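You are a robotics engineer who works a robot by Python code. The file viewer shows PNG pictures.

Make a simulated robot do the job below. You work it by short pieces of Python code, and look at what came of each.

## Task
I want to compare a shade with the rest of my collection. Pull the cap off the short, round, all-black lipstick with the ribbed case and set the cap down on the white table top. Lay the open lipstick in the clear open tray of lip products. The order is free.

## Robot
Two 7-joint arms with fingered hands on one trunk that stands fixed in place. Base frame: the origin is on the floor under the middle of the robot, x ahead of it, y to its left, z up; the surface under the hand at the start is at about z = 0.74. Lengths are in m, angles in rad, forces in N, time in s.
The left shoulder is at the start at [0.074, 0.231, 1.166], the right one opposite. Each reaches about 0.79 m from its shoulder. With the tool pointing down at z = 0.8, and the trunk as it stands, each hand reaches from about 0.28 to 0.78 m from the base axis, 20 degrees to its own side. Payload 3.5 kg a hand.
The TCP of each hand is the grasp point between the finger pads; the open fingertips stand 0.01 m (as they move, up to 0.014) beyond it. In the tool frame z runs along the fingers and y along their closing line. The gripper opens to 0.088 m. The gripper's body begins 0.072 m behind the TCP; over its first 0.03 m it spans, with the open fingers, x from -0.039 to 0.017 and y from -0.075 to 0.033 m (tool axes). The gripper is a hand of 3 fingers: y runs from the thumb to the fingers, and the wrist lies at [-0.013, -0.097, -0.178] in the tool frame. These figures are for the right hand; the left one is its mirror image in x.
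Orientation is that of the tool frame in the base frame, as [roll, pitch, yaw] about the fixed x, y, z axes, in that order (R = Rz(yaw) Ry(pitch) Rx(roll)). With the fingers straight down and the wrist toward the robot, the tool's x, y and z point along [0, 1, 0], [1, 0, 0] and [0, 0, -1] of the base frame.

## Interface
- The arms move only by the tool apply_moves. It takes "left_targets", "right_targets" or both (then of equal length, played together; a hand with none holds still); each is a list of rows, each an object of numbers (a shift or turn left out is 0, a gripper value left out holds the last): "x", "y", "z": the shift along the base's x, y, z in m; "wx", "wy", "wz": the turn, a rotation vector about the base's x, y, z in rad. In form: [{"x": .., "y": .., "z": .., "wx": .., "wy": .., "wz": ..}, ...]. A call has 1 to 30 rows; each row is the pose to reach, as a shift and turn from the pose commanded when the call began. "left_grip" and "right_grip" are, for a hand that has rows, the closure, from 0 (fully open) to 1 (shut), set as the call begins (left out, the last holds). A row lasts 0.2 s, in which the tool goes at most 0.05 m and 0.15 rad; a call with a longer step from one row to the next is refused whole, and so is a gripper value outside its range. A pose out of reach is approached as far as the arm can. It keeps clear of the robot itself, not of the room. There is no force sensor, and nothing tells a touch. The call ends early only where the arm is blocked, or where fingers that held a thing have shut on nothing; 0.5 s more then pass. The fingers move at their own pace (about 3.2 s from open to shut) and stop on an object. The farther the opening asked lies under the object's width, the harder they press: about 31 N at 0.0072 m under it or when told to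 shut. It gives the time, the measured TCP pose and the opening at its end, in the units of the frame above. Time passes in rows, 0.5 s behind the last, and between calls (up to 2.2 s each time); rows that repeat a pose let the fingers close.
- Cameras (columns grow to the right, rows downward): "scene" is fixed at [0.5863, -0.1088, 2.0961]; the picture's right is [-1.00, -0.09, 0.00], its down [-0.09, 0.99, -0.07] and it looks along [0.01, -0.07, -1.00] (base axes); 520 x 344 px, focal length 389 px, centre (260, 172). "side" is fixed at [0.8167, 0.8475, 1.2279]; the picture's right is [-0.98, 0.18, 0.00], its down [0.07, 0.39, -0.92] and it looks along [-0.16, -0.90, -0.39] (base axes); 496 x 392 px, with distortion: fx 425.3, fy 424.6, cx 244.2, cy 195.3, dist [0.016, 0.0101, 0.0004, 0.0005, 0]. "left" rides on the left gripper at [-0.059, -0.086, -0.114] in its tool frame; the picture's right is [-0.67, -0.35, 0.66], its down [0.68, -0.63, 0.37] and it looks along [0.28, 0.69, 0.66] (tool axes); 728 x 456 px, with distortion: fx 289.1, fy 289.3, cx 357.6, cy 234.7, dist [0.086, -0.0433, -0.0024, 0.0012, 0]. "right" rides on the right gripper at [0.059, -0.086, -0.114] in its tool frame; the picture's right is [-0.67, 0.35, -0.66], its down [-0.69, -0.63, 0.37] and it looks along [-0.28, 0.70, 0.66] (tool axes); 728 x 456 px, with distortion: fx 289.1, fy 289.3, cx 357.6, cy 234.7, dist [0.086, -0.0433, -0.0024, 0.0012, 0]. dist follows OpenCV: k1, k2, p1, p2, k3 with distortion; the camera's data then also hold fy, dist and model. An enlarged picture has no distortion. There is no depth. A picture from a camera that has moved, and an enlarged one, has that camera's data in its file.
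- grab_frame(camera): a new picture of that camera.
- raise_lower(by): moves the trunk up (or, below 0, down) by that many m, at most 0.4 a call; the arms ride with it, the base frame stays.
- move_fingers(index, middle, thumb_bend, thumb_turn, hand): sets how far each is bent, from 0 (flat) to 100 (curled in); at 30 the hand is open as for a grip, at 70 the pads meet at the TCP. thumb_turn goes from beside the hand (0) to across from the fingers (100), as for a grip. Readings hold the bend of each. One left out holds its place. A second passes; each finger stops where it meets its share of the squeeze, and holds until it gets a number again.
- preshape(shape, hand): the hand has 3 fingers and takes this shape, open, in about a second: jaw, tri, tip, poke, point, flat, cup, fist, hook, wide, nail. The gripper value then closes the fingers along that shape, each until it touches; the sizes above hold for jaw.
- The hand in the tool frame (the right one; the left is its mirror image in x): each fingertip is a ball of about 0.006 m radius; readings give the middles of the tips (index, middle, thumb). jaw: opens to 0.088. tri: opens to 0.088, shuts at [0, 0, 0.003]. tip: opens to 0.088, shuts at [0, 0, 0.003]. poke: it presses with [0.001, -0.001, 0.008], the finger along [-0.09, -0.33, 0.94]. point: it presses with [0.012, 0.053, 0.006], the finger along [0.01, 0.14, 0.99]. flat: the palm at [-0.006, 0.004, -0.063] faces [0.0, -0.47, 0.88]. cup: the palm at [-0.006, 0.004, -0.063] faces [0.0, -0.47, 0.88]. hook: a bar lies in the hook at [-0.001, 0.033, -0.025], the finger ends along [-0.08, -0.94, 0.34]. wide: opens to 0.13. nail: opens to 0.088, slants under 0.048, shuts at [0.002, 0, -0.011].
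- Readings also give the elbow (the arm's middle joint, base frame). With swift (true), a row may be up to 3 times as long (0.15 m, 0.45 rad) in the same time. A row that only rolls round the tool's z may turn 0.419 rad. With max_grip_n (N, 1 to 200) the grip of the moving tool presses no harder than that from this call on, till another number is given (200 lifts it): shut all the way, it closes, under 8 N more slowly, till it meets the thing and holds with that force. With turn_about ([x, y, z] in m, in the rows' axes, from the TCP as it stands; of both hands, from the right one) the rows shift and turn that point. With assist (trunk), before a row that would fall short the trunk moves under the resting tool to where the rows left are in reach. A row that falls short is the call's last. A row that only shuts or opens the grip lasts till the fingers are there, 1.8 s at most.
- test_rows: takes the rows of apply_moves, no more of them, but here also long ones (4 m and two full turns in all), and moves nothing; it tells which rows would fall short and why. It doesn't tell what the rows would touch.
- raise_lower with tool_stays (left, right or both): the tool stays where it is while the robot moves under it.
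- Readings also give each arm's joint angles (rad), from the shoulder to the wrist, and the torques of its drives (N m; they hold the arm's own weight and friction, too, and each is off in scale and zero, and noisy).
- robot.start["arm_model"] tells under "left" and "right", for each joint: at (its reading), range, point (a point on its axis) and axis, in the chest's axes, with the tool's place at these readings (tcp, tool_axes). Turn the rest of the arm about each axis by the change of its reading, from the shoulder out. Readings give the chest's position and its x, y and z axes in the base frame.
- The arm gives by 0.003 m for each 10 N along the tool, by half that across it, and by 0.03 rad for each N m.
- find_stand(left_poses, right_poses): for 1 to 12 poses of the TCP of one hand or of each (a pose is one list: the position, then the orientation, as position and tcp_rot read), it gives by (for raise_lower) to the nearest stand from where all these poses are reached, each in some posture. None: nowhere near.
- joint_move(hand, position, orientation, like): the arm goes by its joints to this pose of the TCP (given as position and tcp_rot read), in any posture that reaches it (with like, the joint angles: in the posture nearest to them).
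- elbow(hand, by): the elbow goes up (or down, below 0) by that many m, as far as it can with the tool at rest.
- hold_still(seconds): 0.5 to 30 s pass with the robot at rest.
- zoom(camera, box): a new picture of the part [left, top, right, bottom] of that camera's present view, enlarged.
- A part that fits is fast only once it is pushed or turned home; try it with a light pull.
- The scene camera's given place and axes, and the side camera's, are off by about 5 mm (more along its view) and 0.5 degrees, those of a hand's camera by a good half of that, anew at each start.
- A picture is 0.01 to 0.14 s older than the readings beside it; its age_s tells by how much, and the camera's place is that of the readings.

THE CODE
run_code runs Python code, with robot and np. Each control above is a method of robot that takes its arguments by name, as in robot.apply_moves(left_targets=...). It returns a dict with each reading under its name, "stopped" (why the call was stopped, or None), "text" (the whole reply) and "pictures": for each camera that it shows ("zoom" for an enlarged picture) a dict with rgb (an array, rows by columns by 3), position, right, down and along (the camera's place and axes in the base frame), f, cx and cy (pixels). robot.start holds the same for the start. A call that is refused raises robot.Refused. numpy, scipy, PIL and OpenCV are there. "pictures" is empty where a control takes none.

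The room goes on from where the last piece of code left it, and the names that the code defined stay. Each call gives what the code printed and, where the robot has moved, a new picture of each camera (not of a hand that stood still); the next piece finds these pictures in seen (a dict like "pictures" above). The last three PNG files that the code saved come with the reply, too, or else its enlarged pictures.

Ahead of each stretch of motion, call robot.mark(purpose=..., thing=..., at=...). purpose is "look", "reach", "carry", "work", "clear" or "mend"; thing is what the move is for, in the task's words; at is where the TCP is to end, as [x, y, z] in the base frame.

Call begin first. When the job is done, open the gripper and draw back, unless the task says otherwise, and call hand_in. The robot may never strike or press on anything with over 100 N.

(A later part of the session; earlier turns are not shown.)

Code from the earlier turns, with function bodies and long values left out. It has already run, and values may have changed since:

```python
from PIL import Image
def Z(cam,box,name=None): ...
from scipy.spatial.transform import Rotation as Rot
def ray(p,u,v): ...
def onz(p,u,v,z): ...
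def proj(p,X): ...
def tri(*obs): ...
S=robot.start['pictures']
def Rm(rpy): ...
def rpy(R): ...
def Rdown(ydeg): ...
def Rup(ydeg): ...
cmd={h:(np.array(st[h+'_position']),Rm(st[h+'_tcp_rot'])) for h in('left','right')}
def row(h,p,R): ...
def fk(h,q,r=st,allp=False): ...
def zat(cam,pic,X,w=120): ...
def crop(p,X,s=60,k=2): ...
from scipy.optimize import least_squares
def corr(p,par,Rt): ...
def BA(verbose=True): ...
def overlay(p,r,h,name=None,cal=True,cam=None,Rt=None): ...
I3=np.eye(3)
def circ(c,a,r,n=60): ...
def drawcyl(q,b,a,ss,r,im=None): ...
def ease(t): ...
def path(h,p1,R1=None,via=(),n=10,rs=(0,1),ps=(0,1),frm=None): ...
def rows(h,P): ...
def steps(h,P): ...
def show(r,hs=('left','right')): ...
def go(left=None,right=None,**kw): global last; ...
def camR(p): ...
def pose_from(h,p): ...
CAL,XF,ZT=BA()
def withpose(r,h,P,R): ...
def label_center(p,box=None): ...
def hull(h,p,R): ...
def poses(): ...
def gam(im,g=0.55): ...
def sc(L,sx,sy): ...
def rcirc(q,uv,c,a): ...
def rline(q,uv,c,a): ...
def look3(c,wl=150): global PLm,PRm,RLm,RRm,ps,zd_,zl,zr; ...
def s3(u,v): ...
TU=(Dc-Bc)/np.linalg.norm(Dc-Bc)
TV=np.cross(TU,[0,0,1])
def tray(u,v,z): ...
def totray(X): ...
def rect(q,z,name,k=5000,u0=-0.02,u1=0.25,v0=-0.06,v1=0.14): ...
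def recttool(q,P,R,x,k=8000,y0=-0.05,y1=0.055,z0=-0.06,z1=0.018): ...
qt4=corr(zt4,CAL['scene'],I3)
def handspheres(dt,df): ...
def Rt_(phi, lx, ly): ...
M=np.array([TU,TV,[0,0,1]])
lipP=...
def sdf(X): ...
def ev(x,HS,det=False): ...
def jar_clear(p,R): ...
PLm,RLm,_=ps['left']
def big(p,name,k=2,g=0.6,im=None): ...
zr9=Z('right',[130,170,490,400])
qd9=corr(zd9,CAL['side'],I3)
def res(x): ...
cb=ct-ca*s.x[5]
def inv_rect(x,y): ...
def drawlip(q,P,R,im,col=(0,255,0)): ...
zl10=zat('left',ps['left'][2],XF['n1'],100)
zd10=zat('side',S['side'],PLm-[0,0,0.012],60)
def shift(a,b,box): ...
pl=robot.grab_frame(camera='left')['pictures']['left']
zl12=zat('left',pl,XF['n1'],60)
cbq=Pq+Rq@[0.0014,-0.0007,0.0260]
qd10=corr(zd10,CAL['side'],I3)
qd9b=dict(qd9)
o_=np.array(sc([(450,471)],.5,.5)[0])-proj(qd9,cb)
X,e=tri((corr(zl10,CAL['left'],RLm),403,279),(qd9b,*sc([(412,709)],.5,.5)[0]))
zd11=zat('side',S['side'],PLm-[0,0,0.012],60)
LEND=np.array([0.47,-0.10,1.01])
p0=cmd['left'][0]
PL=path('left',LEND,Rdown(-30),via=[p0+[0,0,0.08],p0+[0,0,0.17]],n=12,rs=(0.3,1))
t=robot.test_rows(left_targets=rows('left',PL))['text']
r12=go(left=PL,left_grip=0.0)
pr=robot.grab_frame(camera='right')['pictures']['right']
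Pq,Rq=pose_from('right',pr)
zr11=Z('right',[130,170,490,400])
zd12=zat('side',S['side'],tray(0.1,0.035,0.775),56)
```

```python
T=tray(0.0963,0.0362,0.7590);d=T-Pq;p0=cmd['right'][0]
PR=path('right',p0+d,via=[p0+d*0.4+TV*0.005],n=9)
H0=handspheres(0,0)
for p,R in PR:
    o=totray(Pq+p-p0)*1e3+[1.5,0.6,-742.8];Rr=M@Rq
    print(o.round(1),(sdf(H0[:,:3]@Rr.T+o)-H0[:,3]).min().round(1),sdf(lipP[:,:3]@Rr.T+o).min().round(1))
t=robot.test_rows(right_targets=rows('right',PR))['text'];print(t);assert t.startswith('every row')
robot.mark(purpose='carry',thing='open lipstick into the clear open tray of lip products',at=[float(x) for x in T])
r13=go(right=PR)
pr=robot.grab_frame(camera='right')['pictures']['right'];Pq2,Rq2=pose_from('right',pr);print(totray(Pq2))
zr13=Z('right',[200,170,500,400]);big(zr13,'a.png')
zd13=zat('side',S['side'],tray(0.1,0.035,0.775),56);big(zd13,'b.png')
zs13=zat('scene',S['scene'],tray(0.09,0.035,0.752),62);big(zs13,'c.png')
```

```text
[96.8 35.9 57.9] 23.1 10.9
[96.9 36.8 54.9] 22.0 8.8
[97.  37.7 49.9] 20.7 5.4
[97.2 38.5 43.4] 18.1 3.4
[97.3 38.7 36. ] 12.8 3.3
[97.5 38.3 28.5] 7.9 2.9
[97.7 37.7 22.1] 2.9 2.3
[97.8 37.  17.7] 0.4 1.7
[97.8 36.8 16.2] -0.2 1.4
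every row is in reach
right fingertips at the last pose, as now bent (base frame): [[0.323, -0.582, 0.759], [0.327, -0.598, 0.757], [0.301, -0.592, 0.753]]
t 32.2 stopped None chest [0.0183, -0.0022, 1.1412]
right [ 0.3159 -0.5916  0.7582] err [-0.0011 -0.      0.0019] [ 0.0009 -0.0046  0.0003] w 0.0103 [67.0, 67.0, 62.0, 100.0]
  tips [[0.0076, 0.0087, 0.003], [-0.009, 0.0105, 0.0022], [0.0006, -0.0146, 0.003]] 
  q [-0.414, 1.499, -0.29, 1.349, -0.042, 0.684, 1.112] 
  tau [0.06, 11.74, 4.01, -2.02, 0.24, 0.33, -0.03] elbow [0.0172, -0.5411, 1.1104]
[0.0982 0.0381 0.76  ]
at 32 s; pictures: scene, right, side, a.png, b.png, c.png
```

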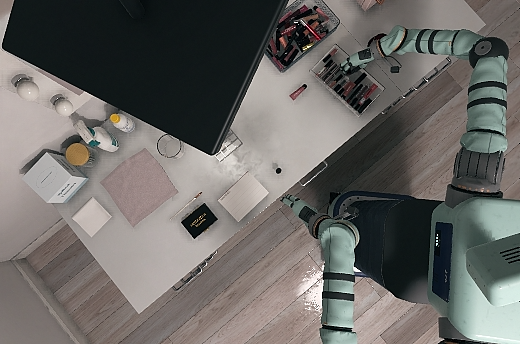

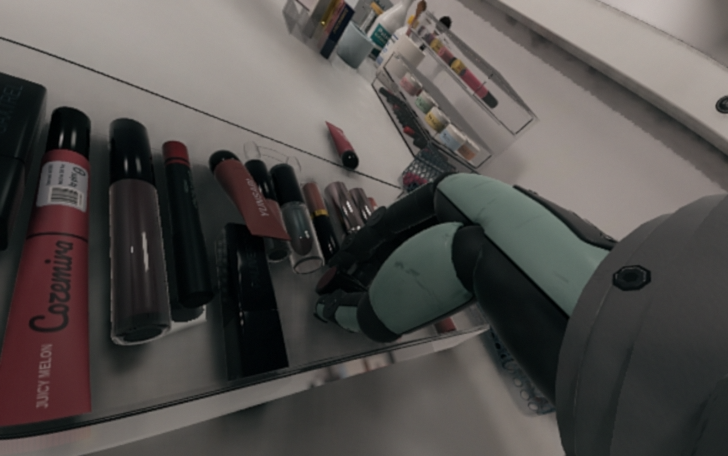

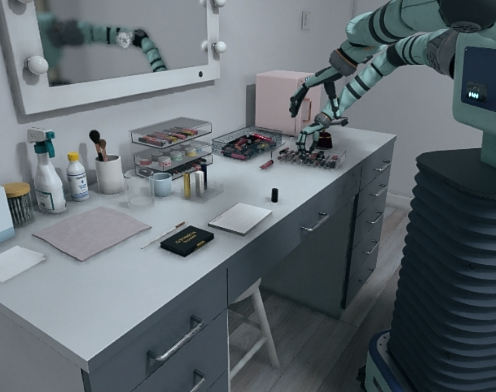

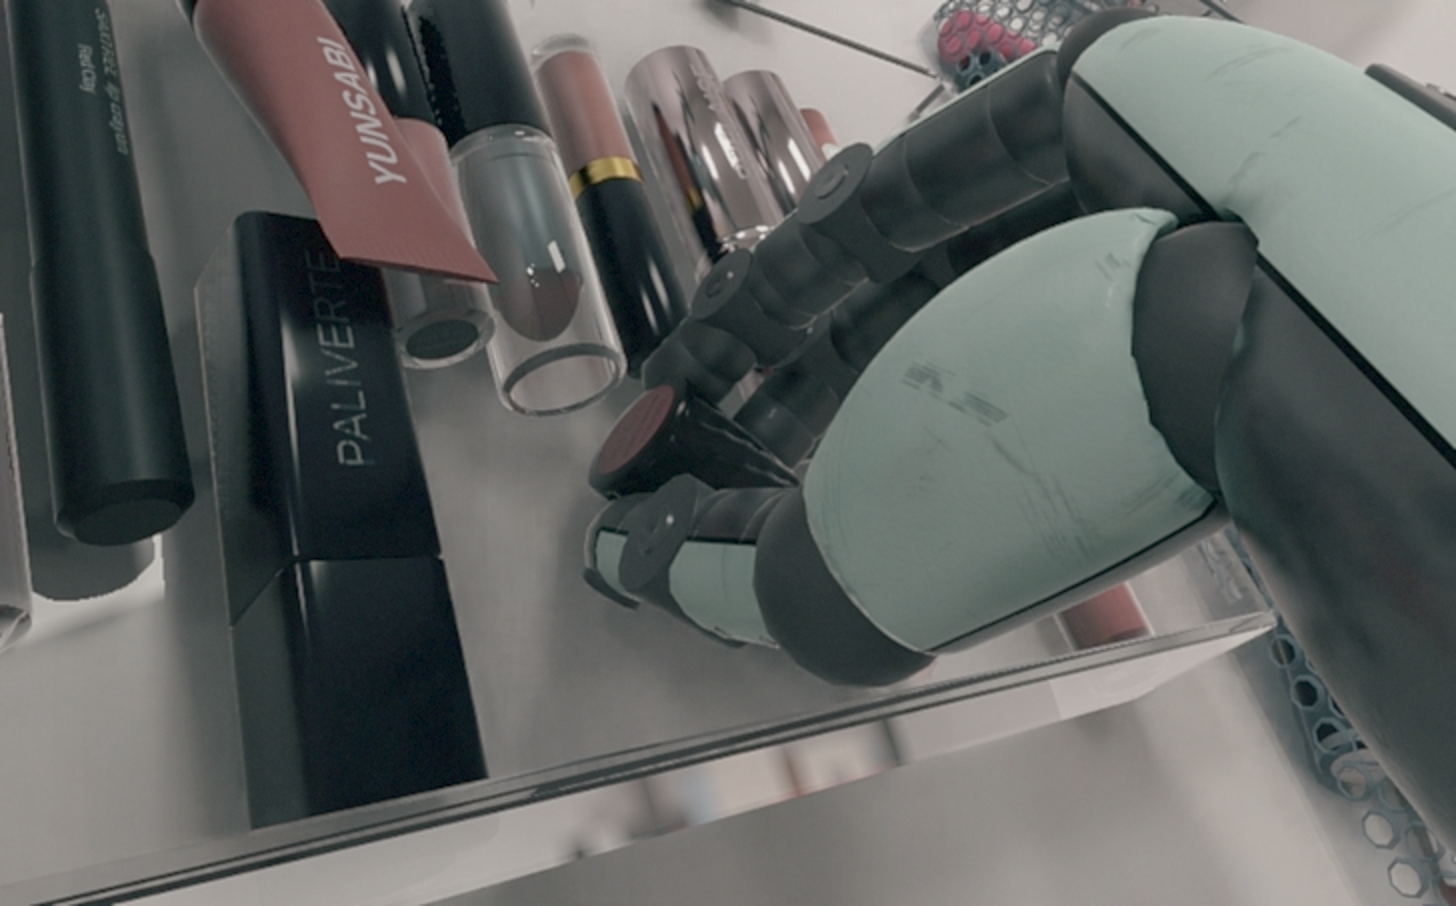

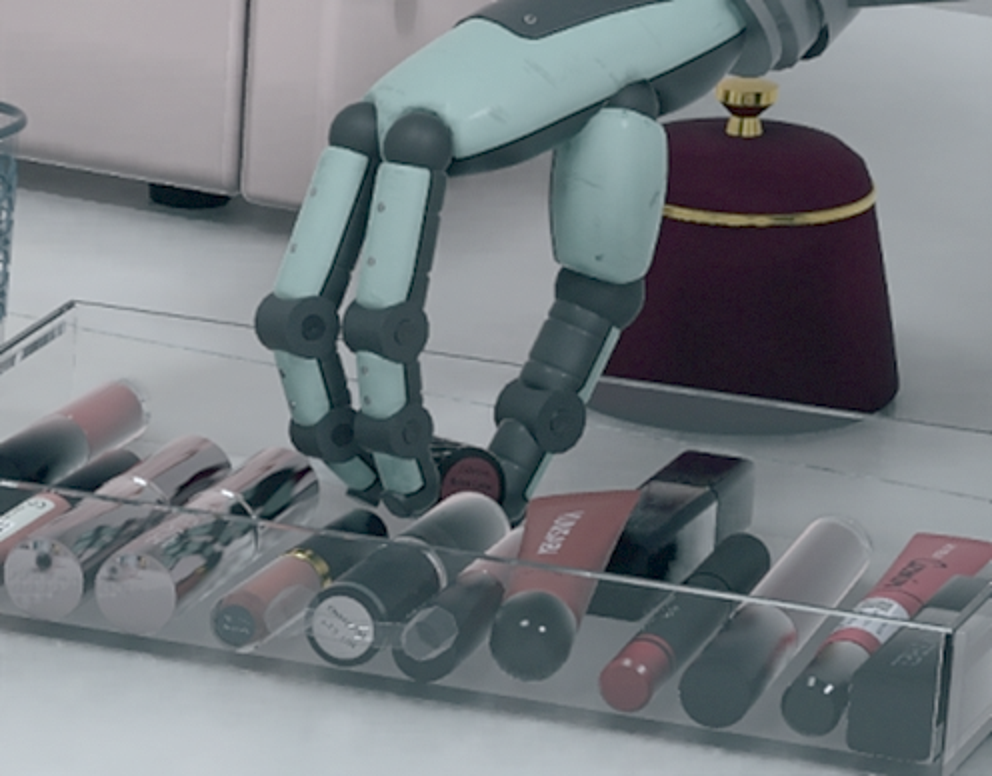

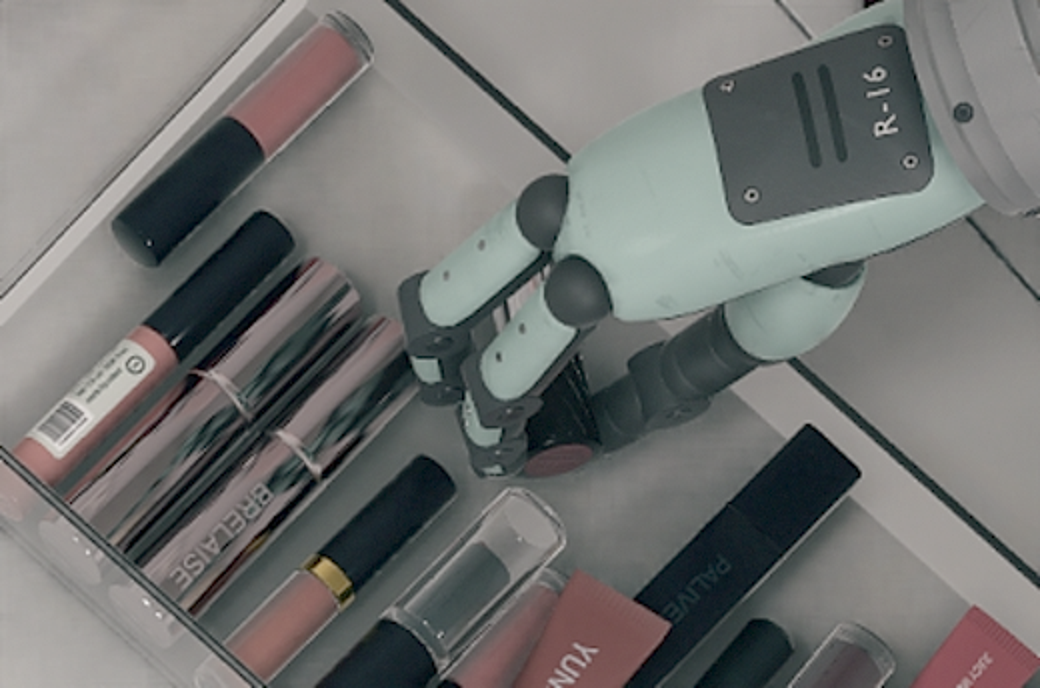

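```python
qd12=corr(zd12,CAL['side'],I3)
k=(proj(qd12,tray(0.112,0.126,0.752))-proj(qd12,tray(0.102,0.126,0.752)))*2/10;print('px/mm along u',k)
def cr(p,box,k=6):return Image.fromarray(gam(p['rgb'],0.7)).crop(box).resize(((box[2]-box[0])*k,(box[3]-box[1])*k),Image.BICUBIC)
sh=Image.new('RGB',(1560,600))
sh.paste(cr(zd12,(135,238,265,338)),(0,0));sh.paste(cr(zd13,(135,238,265,338)),(780,0));sh.save('a.png')
rect(corr(zs13,CAL['scene'],I3),0.752,'b.png',k=8000,u0=0.06,u1=0.15,v0=0.03,v1=0.135)
rect(qt4,0.752,'c.png',k=8000,u0=0.06,u1=0.15,v0=0.03,v1=0.135)
Image.fromarray(np.hstack([np.array(Image.open('c.png')),np.array(Image.open('b.png'))])).save('b.png')
zr14=Z('right',[225,140,345,290]);big(zr14,'c.png')
```

```text
px/mm along u [4.6909 0.7456]
at 32 s; pictures: a.png, b.png, c.png
```

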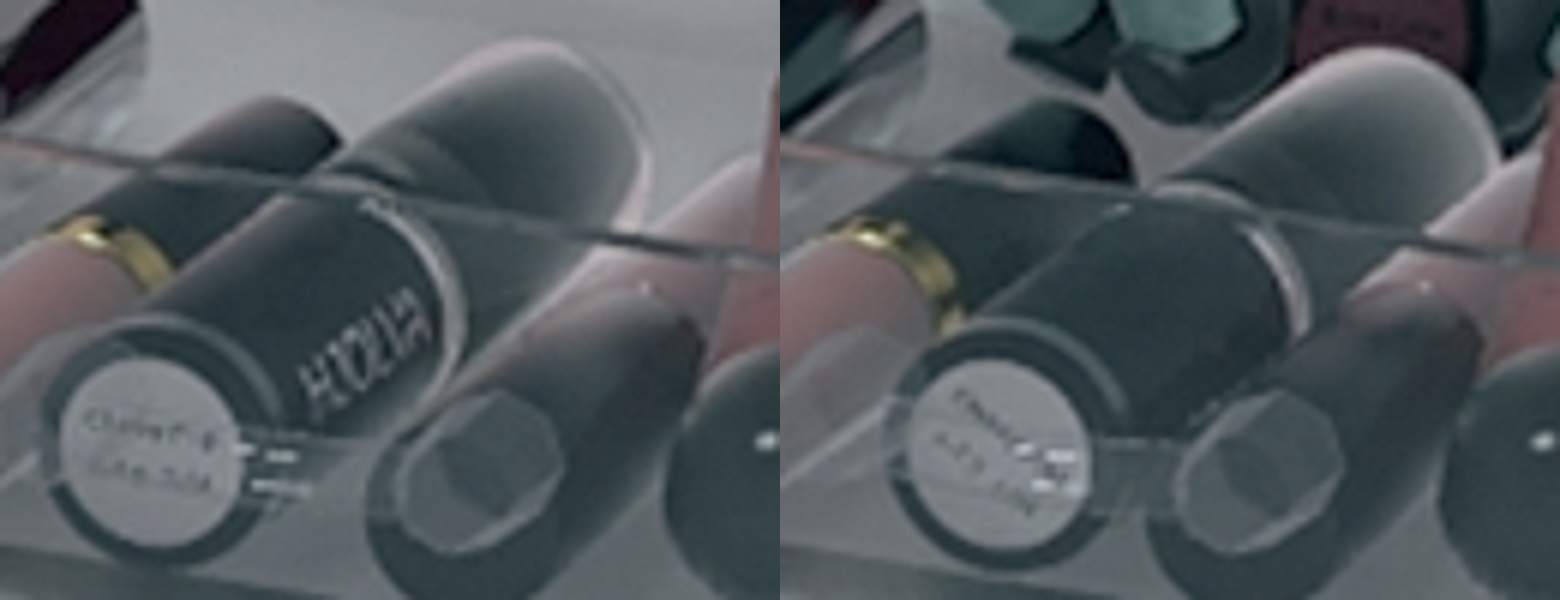

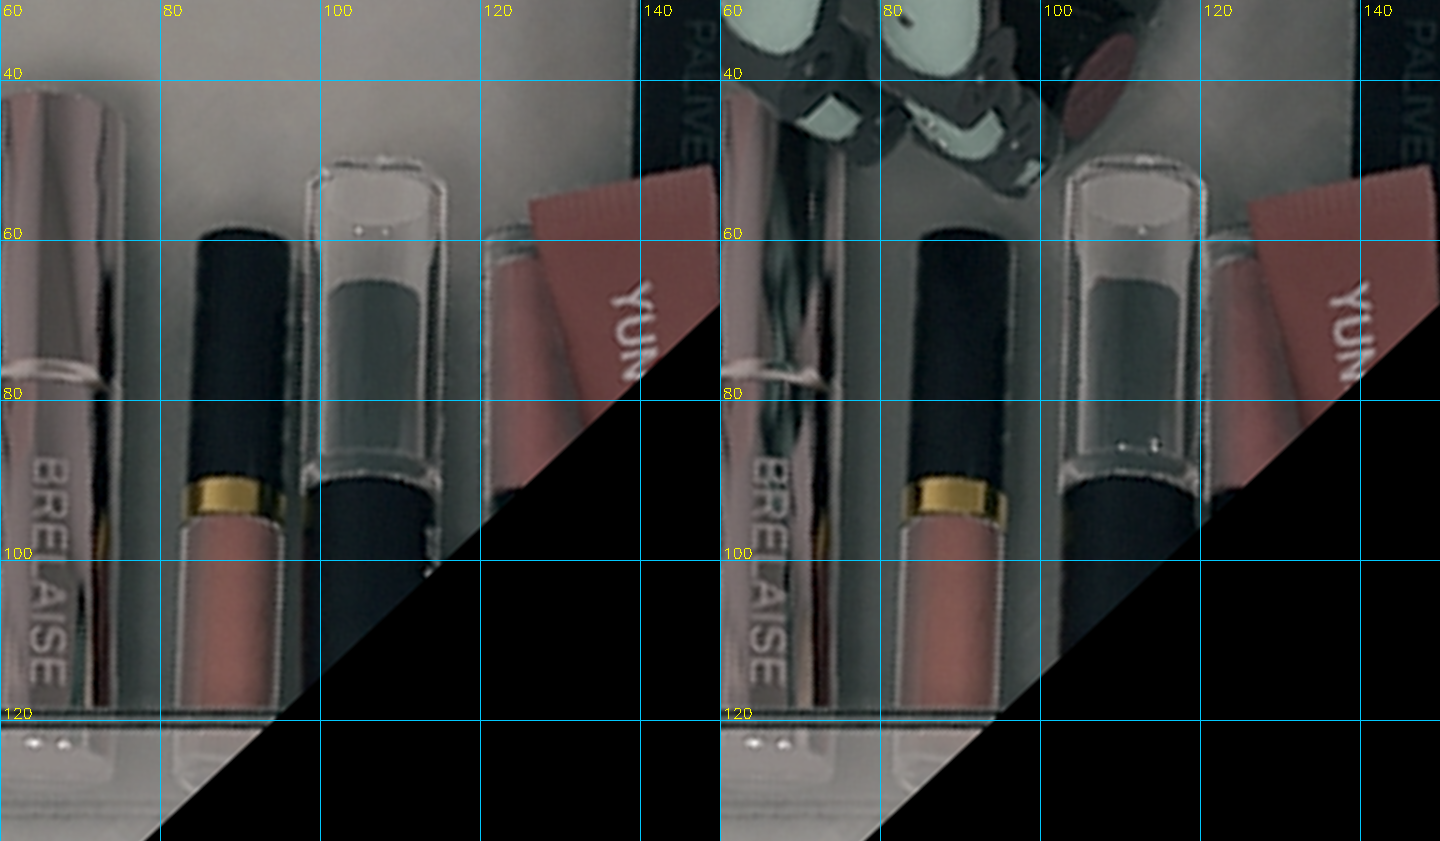

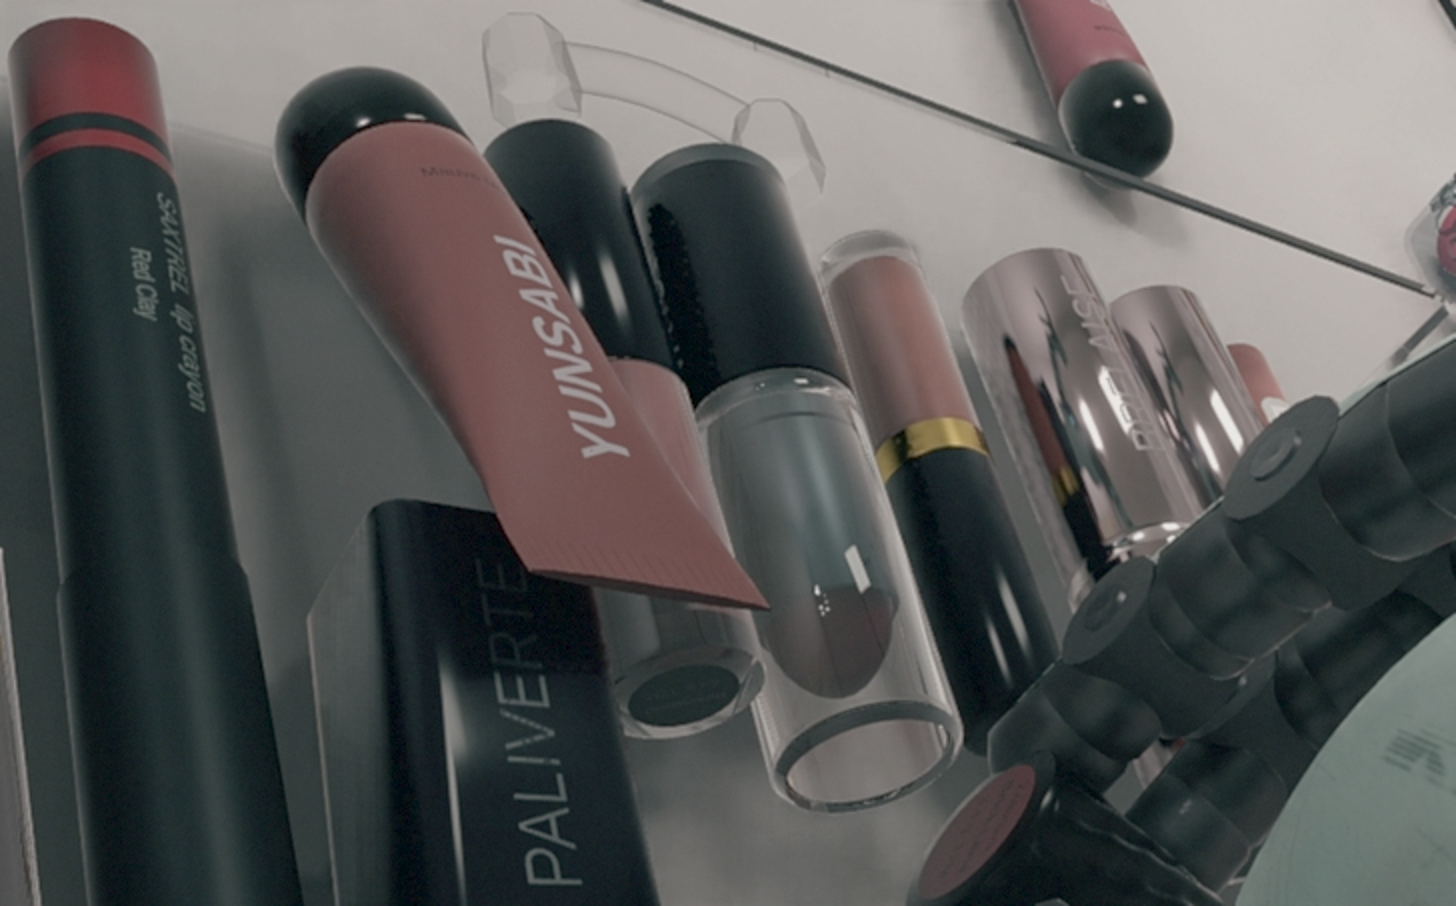

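```python
qr13=corr(zr13,CAL['right'],Rq2);qd13=corr(zd13,CAL['side'],I3);qs13=corr(zs13,CAL['scene'],I3)
h=lambda u,v:((u+.5)/2-.5,(v+.5)/2-.5)
FT={'tubeL':((498,282),(531,496),(577,571)),'tubeR':((340,258),(641,491),(670,627)),'seam':((441,555),None,(722,502)),'label':((638,430),(470,483),(557,459))}
# tie the side and hand cameras to the scene camera with the shared points
def res(x):
    e=[];qr=dict(qr13);qr['position']=qr13['position']+x[:3];qd=dict(qd13);qd['position']=qd13['position']+x[3:6]
    for i,(n,o) in enumerate(FT.items()):
        X=x[6+3*i:9+3*i]
        for q,uv in zip((qr,qd,qs13),o):
            if uv: e+=list(proj(q,X)-h(*uv))
    for uv in((560,770),(960,681),(1200,627)): e.append((totray(onz(qr,*h(*uv),0.7741))[1]-0.0008)/0.0007)
    return e+list(x[:3]/0.002)+list(x[3:6]/0.001)
x0=np.r_[np.zeros(6),np.concatenate([tri((qr13,*h(*o[0])),(qs13,*h(*o[2])))[0] for o in FT.values()])]
s=least_squares(res,x0,x_scale=1e-3);print(s.x[:6],np.abs(s.fun).max())
qr13['position']=qr13['position']+s.x[:3];qd13['position']=qd13['position']+s.x[3:6];SOFF=s.x[3:6].copy();Pn=Pq2+s.x[:3]
print('tcp',totray(Pn))
for i,n in enumerate(FT):print(n,totray(s.x[6+3*i:9+3*i]),Rq2.T@(s.x[6+3*i:9+3*i]-Pn))
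for n,o in {'thumbIP':((657,532),(568,416),(674,410)),'idxDIP':((718,287),(412,432),(512,450)),'idxPIP':((832,183),(406,331),(512,411)),'midDIP':(None,(343,436),(447,394)),'midPIP':(None,(313,325),(446,341))}.items():
    X,e=tri(*[(q,*h(*uv)) for q,uv in zip((qr13,qd13,qs13),o) if uv]);print(n,totray(X),'tool',Rq2.T@(X-Pn),np.round(e,4))
o=totray(Pn)*1e3-[0,0,742.8];Rr=M@Rq2
for dt,df in((0,0),(3,3),(4,3),(5,3),(5,2),(6,2),(2,7)):
    Hs=handspheres(dt,df);X=Hs[:,:3]@Rr.T+o
    print(dt,df,(sdf(X)-Hs[:,3]).min(1).round(1),'floor',(X[:,2]-Hs[:,3]).min().round(1))
print('lip',sdf(lipP[:,:3]@Rr.T+o).min(1).round(1),(lipP[:,:3]@Rr.T+o)[:,2].reshape(11,13).min(1).round(1))
```

```text
[-0.0003  0.0007  0.0009 -0.0003  0.0002 -0.0001] 1.2338174511594389
tcp [0.0989 0.0385 0.7608]
tubeL [0.1266 0.0607 0.765 ] [ 0.0357 -0.0011  0.0012]
tubeR [0.1489 0.058  0.7689] [ 0.0515 -0.0168 -0.004 ]
seam [0.1395 0.0273 0.76  ] [ 0.0234 -0.0348 -0.0035]
label [0.1074 0.0433 0.7597] [ 0.0093 -0.0024  0.0022]
thumbIP [0.1201 0.0233 0.7709] tool [ 0.008  -0.0225 -0.0145] [0.0001 0.0012 0.0013]
idxDIP [0.0993 0.0557 0.7741] tool [ 0.0134  0.0152 -0.0081] [0.0007 0.0013 0.0014]
idxPIP [0.0961 0.0573 0.7954] tool [ 0.0152  0.0232 -0.0281] [0.0004 0.0004 0.0004]
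midDIP [0.082  0.0528 0.7691] tool [-0.0024  0.0232 -0.0036] [0.0002 0.0002]
midPIP [0.0754 0.0543 0.7927] tool [-0.0027  0.034  -0.0256] [0.0006 0.0006]
0 0 [ 5.4 17.9 53.1 38.5 18.   3.8  5.8 -0.9 20.6 23.9] floor 4.7
3 3 [ 4.  16.3 51.6 37.1 16.8  3.3  4.1  0.6 22.  25.5] floor 4.0
4 3 [ 3.6 15.7 51.6 37.1 16.8  3.3  4.1  0.6 22.  25.5] floor 3.8
5 3 [ 3.1 15.2 51.6 37.1 16.8  3.3  4.1  0.6 22.  25.5] floor 3.6
5 2 [ 3.1 15.2 52.1 37.5 17.2  3.7  4.7 -0.1 21.5 24.9] floor 3.6
6 2 [ 2.6 14.6 52.1 37.5 17.2  3.7  4.7 -0.1 21.5 24.9] floor 3.4
2 7 [ 4.5 16.8 49.5 35.3 15.4  1.8  2.7  3.2 24.2 26.7] floor 4.3
lip [ 3.1 25.7 44.  40.5 27.4 12.5 11.3  1.1 17.5 20.8] [6.8 5.9 5.1 4.3 3.3 5.  4.2 3.2 2.3 1.6 1. ]
at 32 s; pictures: none, as the robot has not moved
```

```python
zr15=zat('right',pr,tray(0.111,0.104,0.752),75)
def cr2(p,box,k,g=0.45):return Image.fromarray(gam(p['rgb'],g)).crop(box).resize(((box[2]-box[0])*k,(box[3]-box[1])*k),Image.BICUBIC)
cr2(zr9,(220,60,320,170),8).save('a.png')
acc=np.mean([zat('right',pr,tray(0.111,0.104,0.752),75)['rgb'] for i in range(6)],0)
Image.fromarray((255*np.clip(acc/60,0,1)**0.6).astype(np.uint8)).resize((1456,906),Image.BICUBIC).save('b.png')
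```

```text
at 32 s; pictures: a.png, b.png
```

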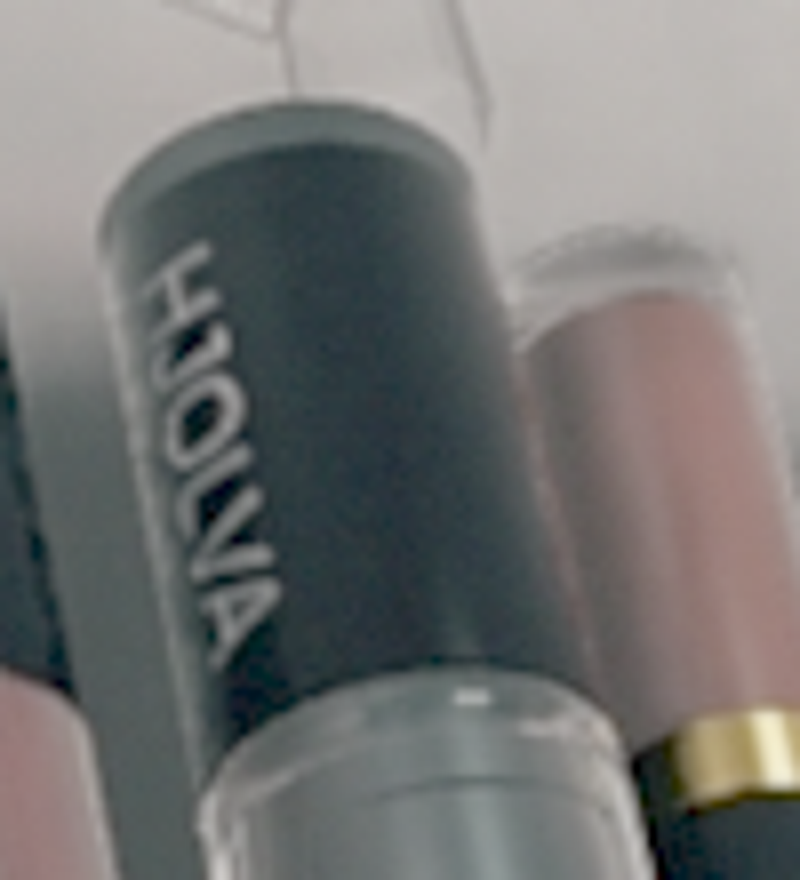

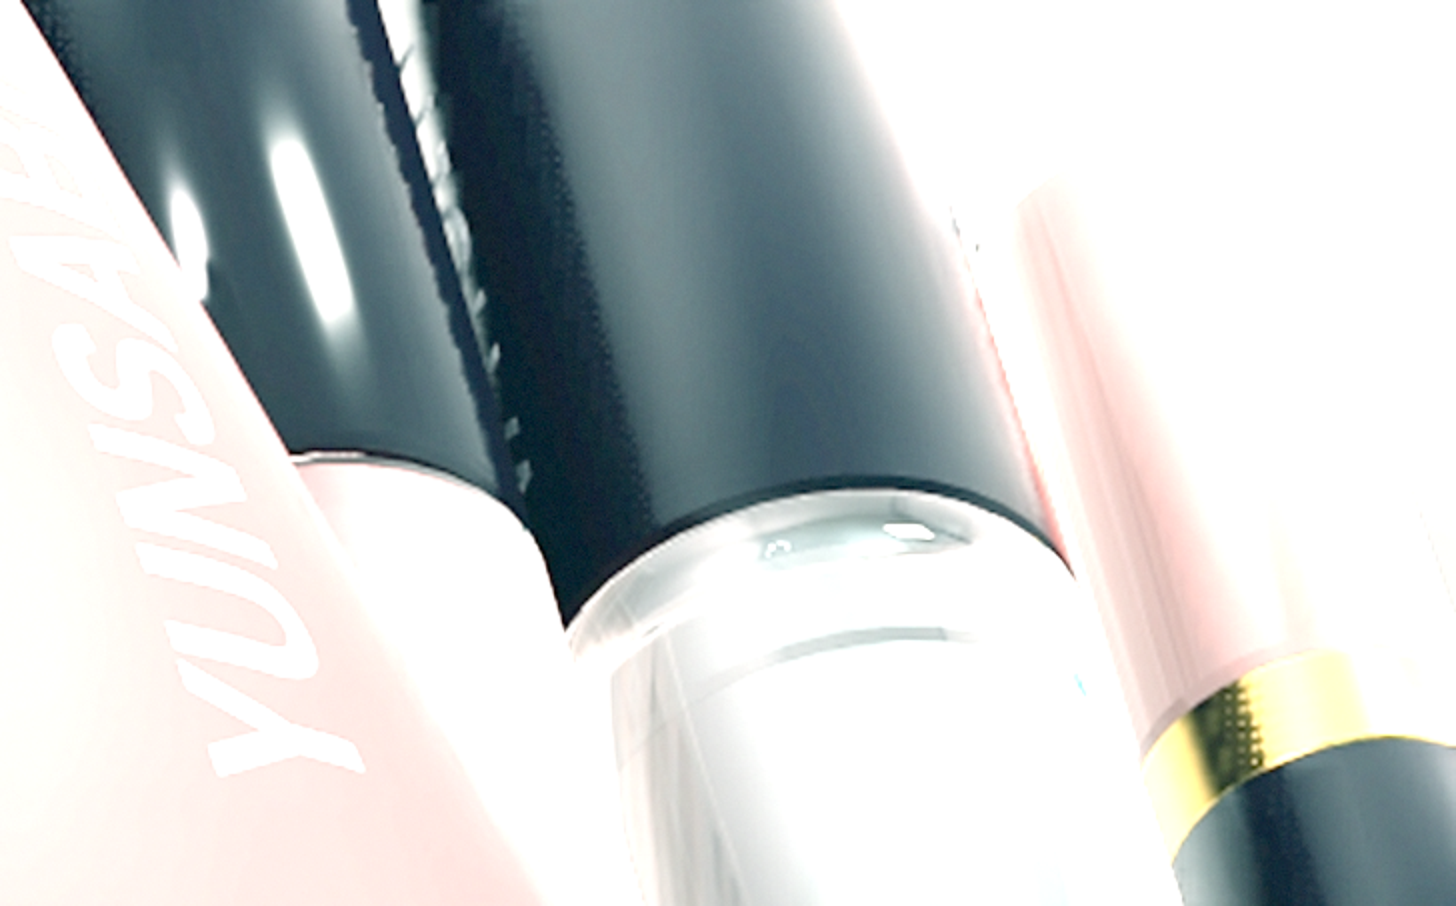

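```python
def handspheres(dt,df):
    Sx=[]
    def seg(a,b,r,n=4):
        for t in np.linspace(0,1,n):Sx.append(np.r_[np.array(a)*(1-t)+np.array(b)*t,r])
    def disc(c,r,hw):
        for s_ in(-1,0,1):
            for t in np.linspace(0,2*np.pi,10,endpoint=False):Sx.append([c[0]+s_*(hw-1),c[1]+(r-1)*np.cos(t),c[2]+(r-1)*np.sin(t),1])
    seg([1,-14.5-dt,2],[1,-22.5-.8*dt,-14.5],6.5);disc([1,-22.5-.8*dt,-14.5],7,7);seg([1,-22.5-.8*dt,-14.5],[0,-32-.5*dt,-41],7.2,7);seg([-2,-21-dt,6],[4,-21-dt,6],2.5,2)
    for tip,dip,pip in(([6.5,9.2,3.3],[7.3,16.5,-7],[8.5,23.2,-28]),([-9,10.3,2.7],[-8.8,22.5,-4],[-9.7,33.5,-25.5])):
        tip=np.add(tip,[0,df,0]);dip=np.add(dip,[0,.9*df,0]);pip=np.add(pip,[0,.7*df,0])
        seg(tip,dip,6);disc(dip,5.8,6.3);seg(dip,pip,6,6);disc(pip,6.5,7)
    return np.array(Sx,float)
def sdf(X):
    u,v,z=X.T
    def box(u0,u1,v0,v1,z1):
        q=np.c_[np.maximum(u0-u,u-u1),np.maximum(v0-v,v-v1),z-z1];return np.linalg.norm(np.maximum(q,0),axis=1)+np.minimum(q.max(1),0)
    def cyl(uc,r,v0,v1):
        q=np.c_[np.hypot(u-uc,np.maximum(z-r,0))-r,np.maximum(v0-v,v-v1)];return np.linalg.norm(np.maximum(q,0),axis=1)+np.minimum(q.max(1),0)
    return np.array([box(-50,290,-100,1.0,30.5),box(139.5,257,2,70,17),cyl(47.5,9,44,125),cyl(66.5,9,44,125),cyl(90,6,60,125),cyl(111.7,8.7,52.5,125),cyl(127,7,59,125),box(126,149,58,120,24),box(-50,290,127,140,31)])
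lipP=np.array([np.r_[p,0] for x,r in((9.3,9.3),(4,9.3),(-1,9.3),(-6,9.3),(-12.5,9.3),(-18,6.5),(-24,6.3),(-30,6.3),(-36,6.3),(-40,6.3),(-44,6.3)) for p in circ(np.array([x,-2.5+x*0.015,2.4]),np.array([1.,0,0]),r,13)])
def chk(P,R,ops=((0,0),(4,4),(2,7))):
    o=totray(P)*1e3-[0,0,743.6];Rr=M@R
    for dt,df in ops:
        Hs=handspheres(dt,df);X=Hs[:,:3]@Rr.T+o
        print(' ',dt,df,(sdf(X)-Hs[:,3]).min(1).round(1),'floor',(X[:,2]-Hs[:,3]).min().round(1))
    print('  lip',sdf(lipP[:,:3]@Rr.T+o).min(1).round(1),(lipP[:,:3]@Rr.T+o)[:,2].reshape(11,13).min(1).round(1))
yh=Rq2[:,1]*[1,1,0];yh/=np.linalg.norm(yh)
chk(Pn,Rq2)
for du,dv,dz,fl in((0.5,-1.5,-3,2),(1,-1.5,-3.5,2.5),(0.5,-1.5,-2,1)):
    print(du,dv,dz,fl);chk(Pn+(TU*du+TV*dv+[0,0,dz])/1e3,Rot.from_rotvec(-yh*np.radians(fl)).as_matrix()@Rq2)
```

```text
0 0 [ 5.7 17.  16.9  2.4  6.4  2.  19.6 23.4 65.9] floor 3.9
  4 4 [ 3.8 14.8 15.3  2.3  3.9  4.4 21.4 25.3 63.3] floor 3.0
  2 7 [ 4.7 15.9 14.2  1.2  2.5  6.4 23.1 27.  61.4] floor 3.5
  lip [ 3.  26.  27.8 12.7 12.5  3.  18.4 22.3 76.5] [6.9 6.1 5.3 4.5 3.5 5.3 4.5 3.6 2.6 2.  1.3]
0.5 -1.5 -3 2
  0 0 [ 3.4 15.5 16.4  0.7  6.6  0.9 18.9 23.3 67.2] floor 0.9
  4 4 [ 1.4 13.3 14.6  0.1  3.5  2.6 20.4 25.1 64.6] floor 0.0
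  2 7 [ 2.4 14.4 13.4 -0.   1.5  4.6 21.9 26.6 62.6] floor 0.5
  lip [ 1.4 25.6 29.3 14.  13.1  3.7 19.5 23.3 78.1] [ 3.6  2.9  2.3  1.7  0.8  2.9  2.3  1.6  0.8  0.3 -0.2]
1 -1.5 -3.5 2.5
  0 0 [ 3.3 14.8 16.7  0.7  6.6  0.4 18.3 22.9 67.1] floor 0.5
  4 4 [ 1.3 12.6 14.9  0.   3.4  1.9 19.8 24.6 64.5] floor -0.4
  2 7 [ 2.3 13.7 13.7 -0.1  1.3  3.9 21.3 26.1 62.5] floor 0.0
  lip [ 1.3 25.2 29.6 14.4 13.3  3.7 19.3 23.  78.2] [ 3.   2.4  1.8  1.2  0.4  2.5  2.   1.3  0.6  0.1 -0.3]
0.5 -1.5 -2 1
  0 0 [ 3.6 15.9 16.6  1.2  6.9  1.3 19.1 23.3 67.3] floor 1.9
  4 4 [ 1.7 13.7 14.9  0.8  4.   3.  20.7 25.1 64.7] floor 1.0
  2 7 [ 2.6 14.8 13.7  0.5  2.1  5.  22.2 26.6 62.7] floor 1.5
  lip [ 1.5 25.6 29.3 14.  13.3  3.7 19.3 23.1 78.1] [4.7 4.  3.3 2.6 1.7 3.6 2.9 2.1 1.2 0.6 0.1]
at 32 s; pictures: none, as the robot has not moved
```

```python
d=(TU*1.0-TV*0.7+[0,0,-1.6])/1e3;chk(Pn+d,Rq2,((0,0),(5,4.5)))
r14=go(right=path('right',cmd['right'][0]+d,n=2));Pn=Pn+d
robot.mark(purpose='clear',thing='open lipstick in the clear tray',at=[float(x) for x in Pn+[0,0,0.04]])
r15=robot.move_fingers(index=62,middle=62,thumb_bend=57,hand='right');show(r15,['right'])
def looktray():
    global pr,Pq,Rq,zrX,zdX,zsX
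    pr=robot.grab_frame(camera='right')['pictures']['right'];Pq,Rq=pose_from('right',pr);print(totray(Pq))
    zrX=Z('right',[200,170,500,400]);big(zrX,'a.png')
    zdX=zat('side',S['side'],tray(0.1,0.035,0.775),56);big(zdX,'b.png')
    zsX=zat('scene',S['scene'],tray(0.09,0.035,0.752),62);big(zsX,'c.png')
looktray()
```

```text
0 0 [ 4.2 15.6 17.1  1.6  6.6  0.7 18.5 22.6 66.6] floor 2.3
  5 4.5 [ 1.8 12.8 15.2  1.1  3.4  3.1 20.4 24.7 63.7] floor 1.2
  lip [ 2.3 25.  28.9 13.9 13.1  2.8 18.2 22.  77.2] [ 5.3  4.5  3.7  2.9  1.9  3.7  2.9  2.   1.   0.4 -0.3]
t 33.0 stopped None chest [0.0182, -0.0021, 1.1412]
right [ 0.3146 -0.5925  0.7571] err [-0.0012 -0.001   0.0024] [ 0.0009 -0.0046  0.0003] w 0.0098 [66.0, 66.0, 62.0, 100.0]
  tips [[0.0062, 0.0099, 0.004], [-0.009, 0.01, 0.0029], [0.0006, -0.0146, 0.003]] 
  q [-0.41, 1.494, -0.293, 1.346, -0.045, 0.686, 1.11] 
  tau [0.22, 11.86, 3.66, -2.08, 0.19, 0.21, 0.01] elbow [0.0199, -0.5398, 1.1083]
t 34.3 stopped None chest [0.016, -0.0009, 1.1415]
right [ 0.3137 -0.5913  0.7588] err [-0.0021  0.0002  0.0041] [-0.0007 -0.0019  0.0007] w 0.024 [64.0, 63.0, 55.0, 100.0]
  tips [[0.0067, 0.0118, 0.0042], [-0.0094, 0.0138, 0.0023], [-0.0007, -0.0259, 0.0025]] 
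  q [-0.414, 1.499, -0.291, 1.347, -0.044, 0.684, 1.112] 
  tau [-0.98, 10.7, 1.77, -1.6, -0.15, 0.06, -0.05] elbow [0.0208, -0.5398, 1.113]
[0.0995 0.0373 0.7605]
at 35 s; pictures: scene, right, side, a.png, b.png, c.png
```

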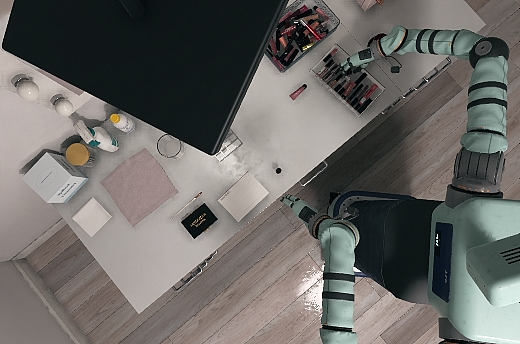

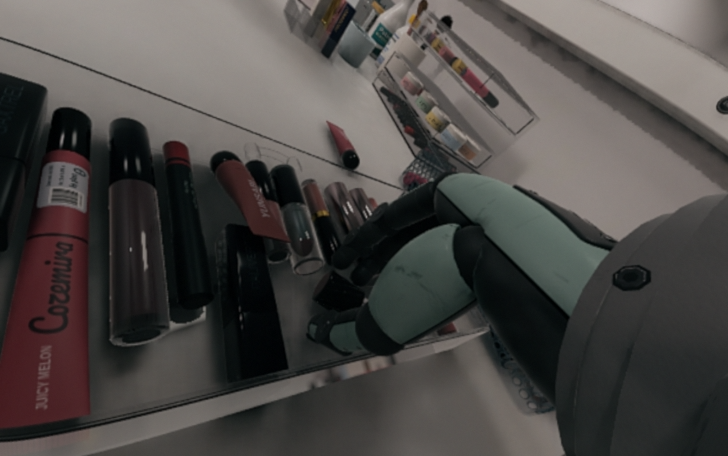

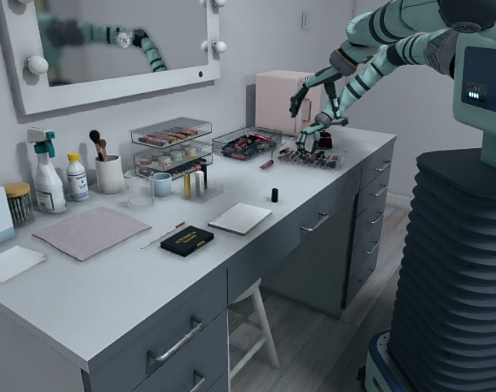

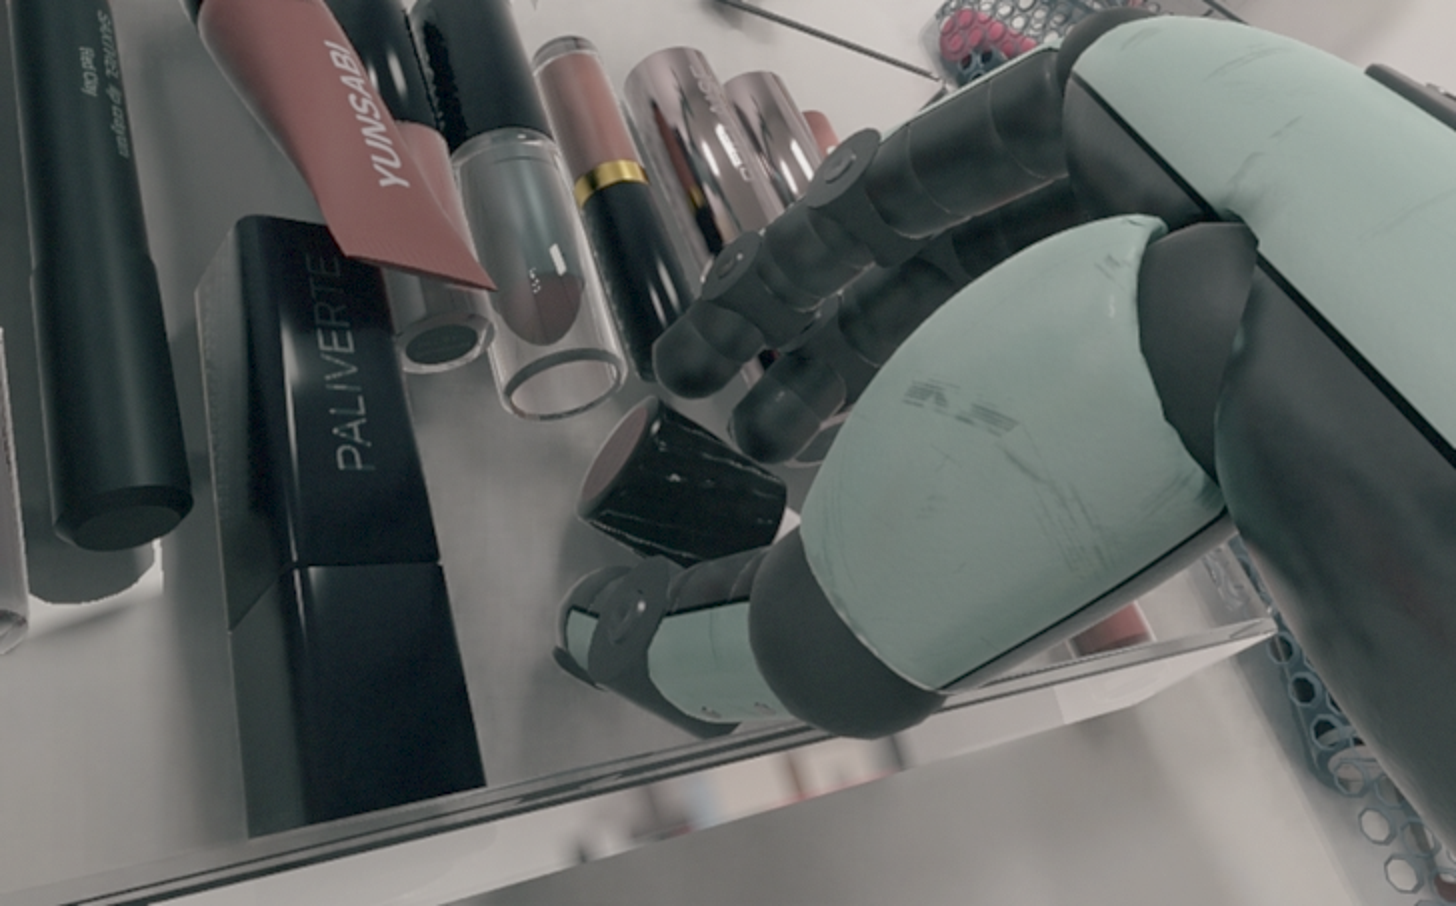

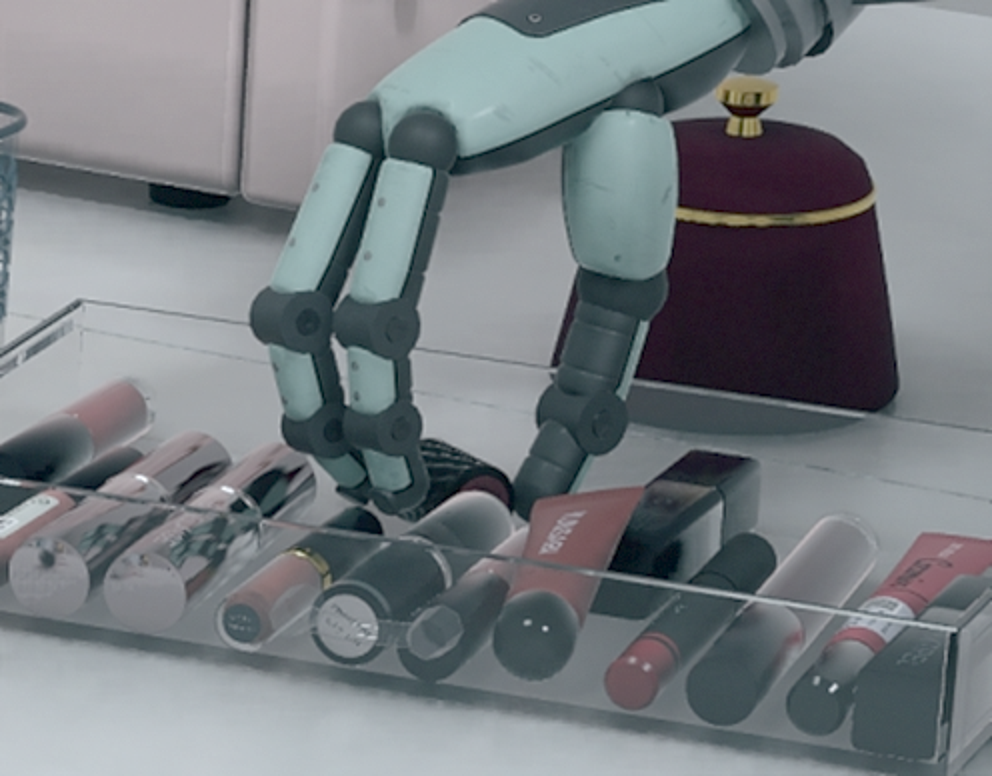

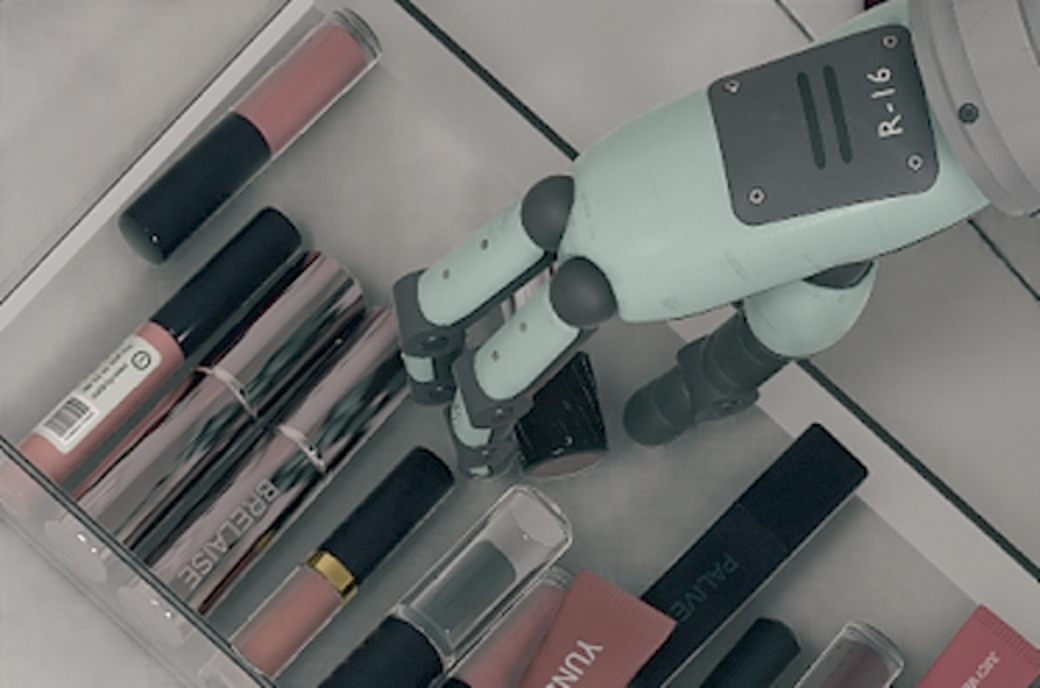

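```python
p0=cmd['right'][0]
r16=go(right=path('right',p0+[0,0,0.045]+TV*0.001,via=[p0+[0,0,0.008]+TV*0.001],n=8))
looktray()
zt5=Z('scene',[290,40,410,120]);Image.fromarray(gam(zt5['rgb'],0.75)).resize((1560,1032),Image.BICUBIC).save('c.png')
zr16=Z('right',[130,170,490,400]);big(zr16,'a.png')
```

```text
t 36.6 stopped None chest [0.0162, -0.0017, 1.1413]
right [ 0.3144 -0.5907  0.8006] err [-0.002   0.      0.0009] [ 0.0027 -0.0032  0.0004] w 0.0289 [62.0, 62.0, 51.0, 100.0]
  tips [[0.0045, 0.0159, 0.0031], [-0.0091, 0.0146, 0.0031], [0.0006, -0.0288, 0.0031]] 
  q [-0.654, 1.616, -0.091, 1.449, 0.08, 0.681, 1.089] 
  tau [0.4, 9.44, 3.65, -2.77, 0.14, 0.34, 0.03] elbow [0.0188, -0.5397, 1.1567]
[0.0989 0.0389 0.8023]
at 37 s; pictures: scene, right, side, b.png, c.png, a.png
```

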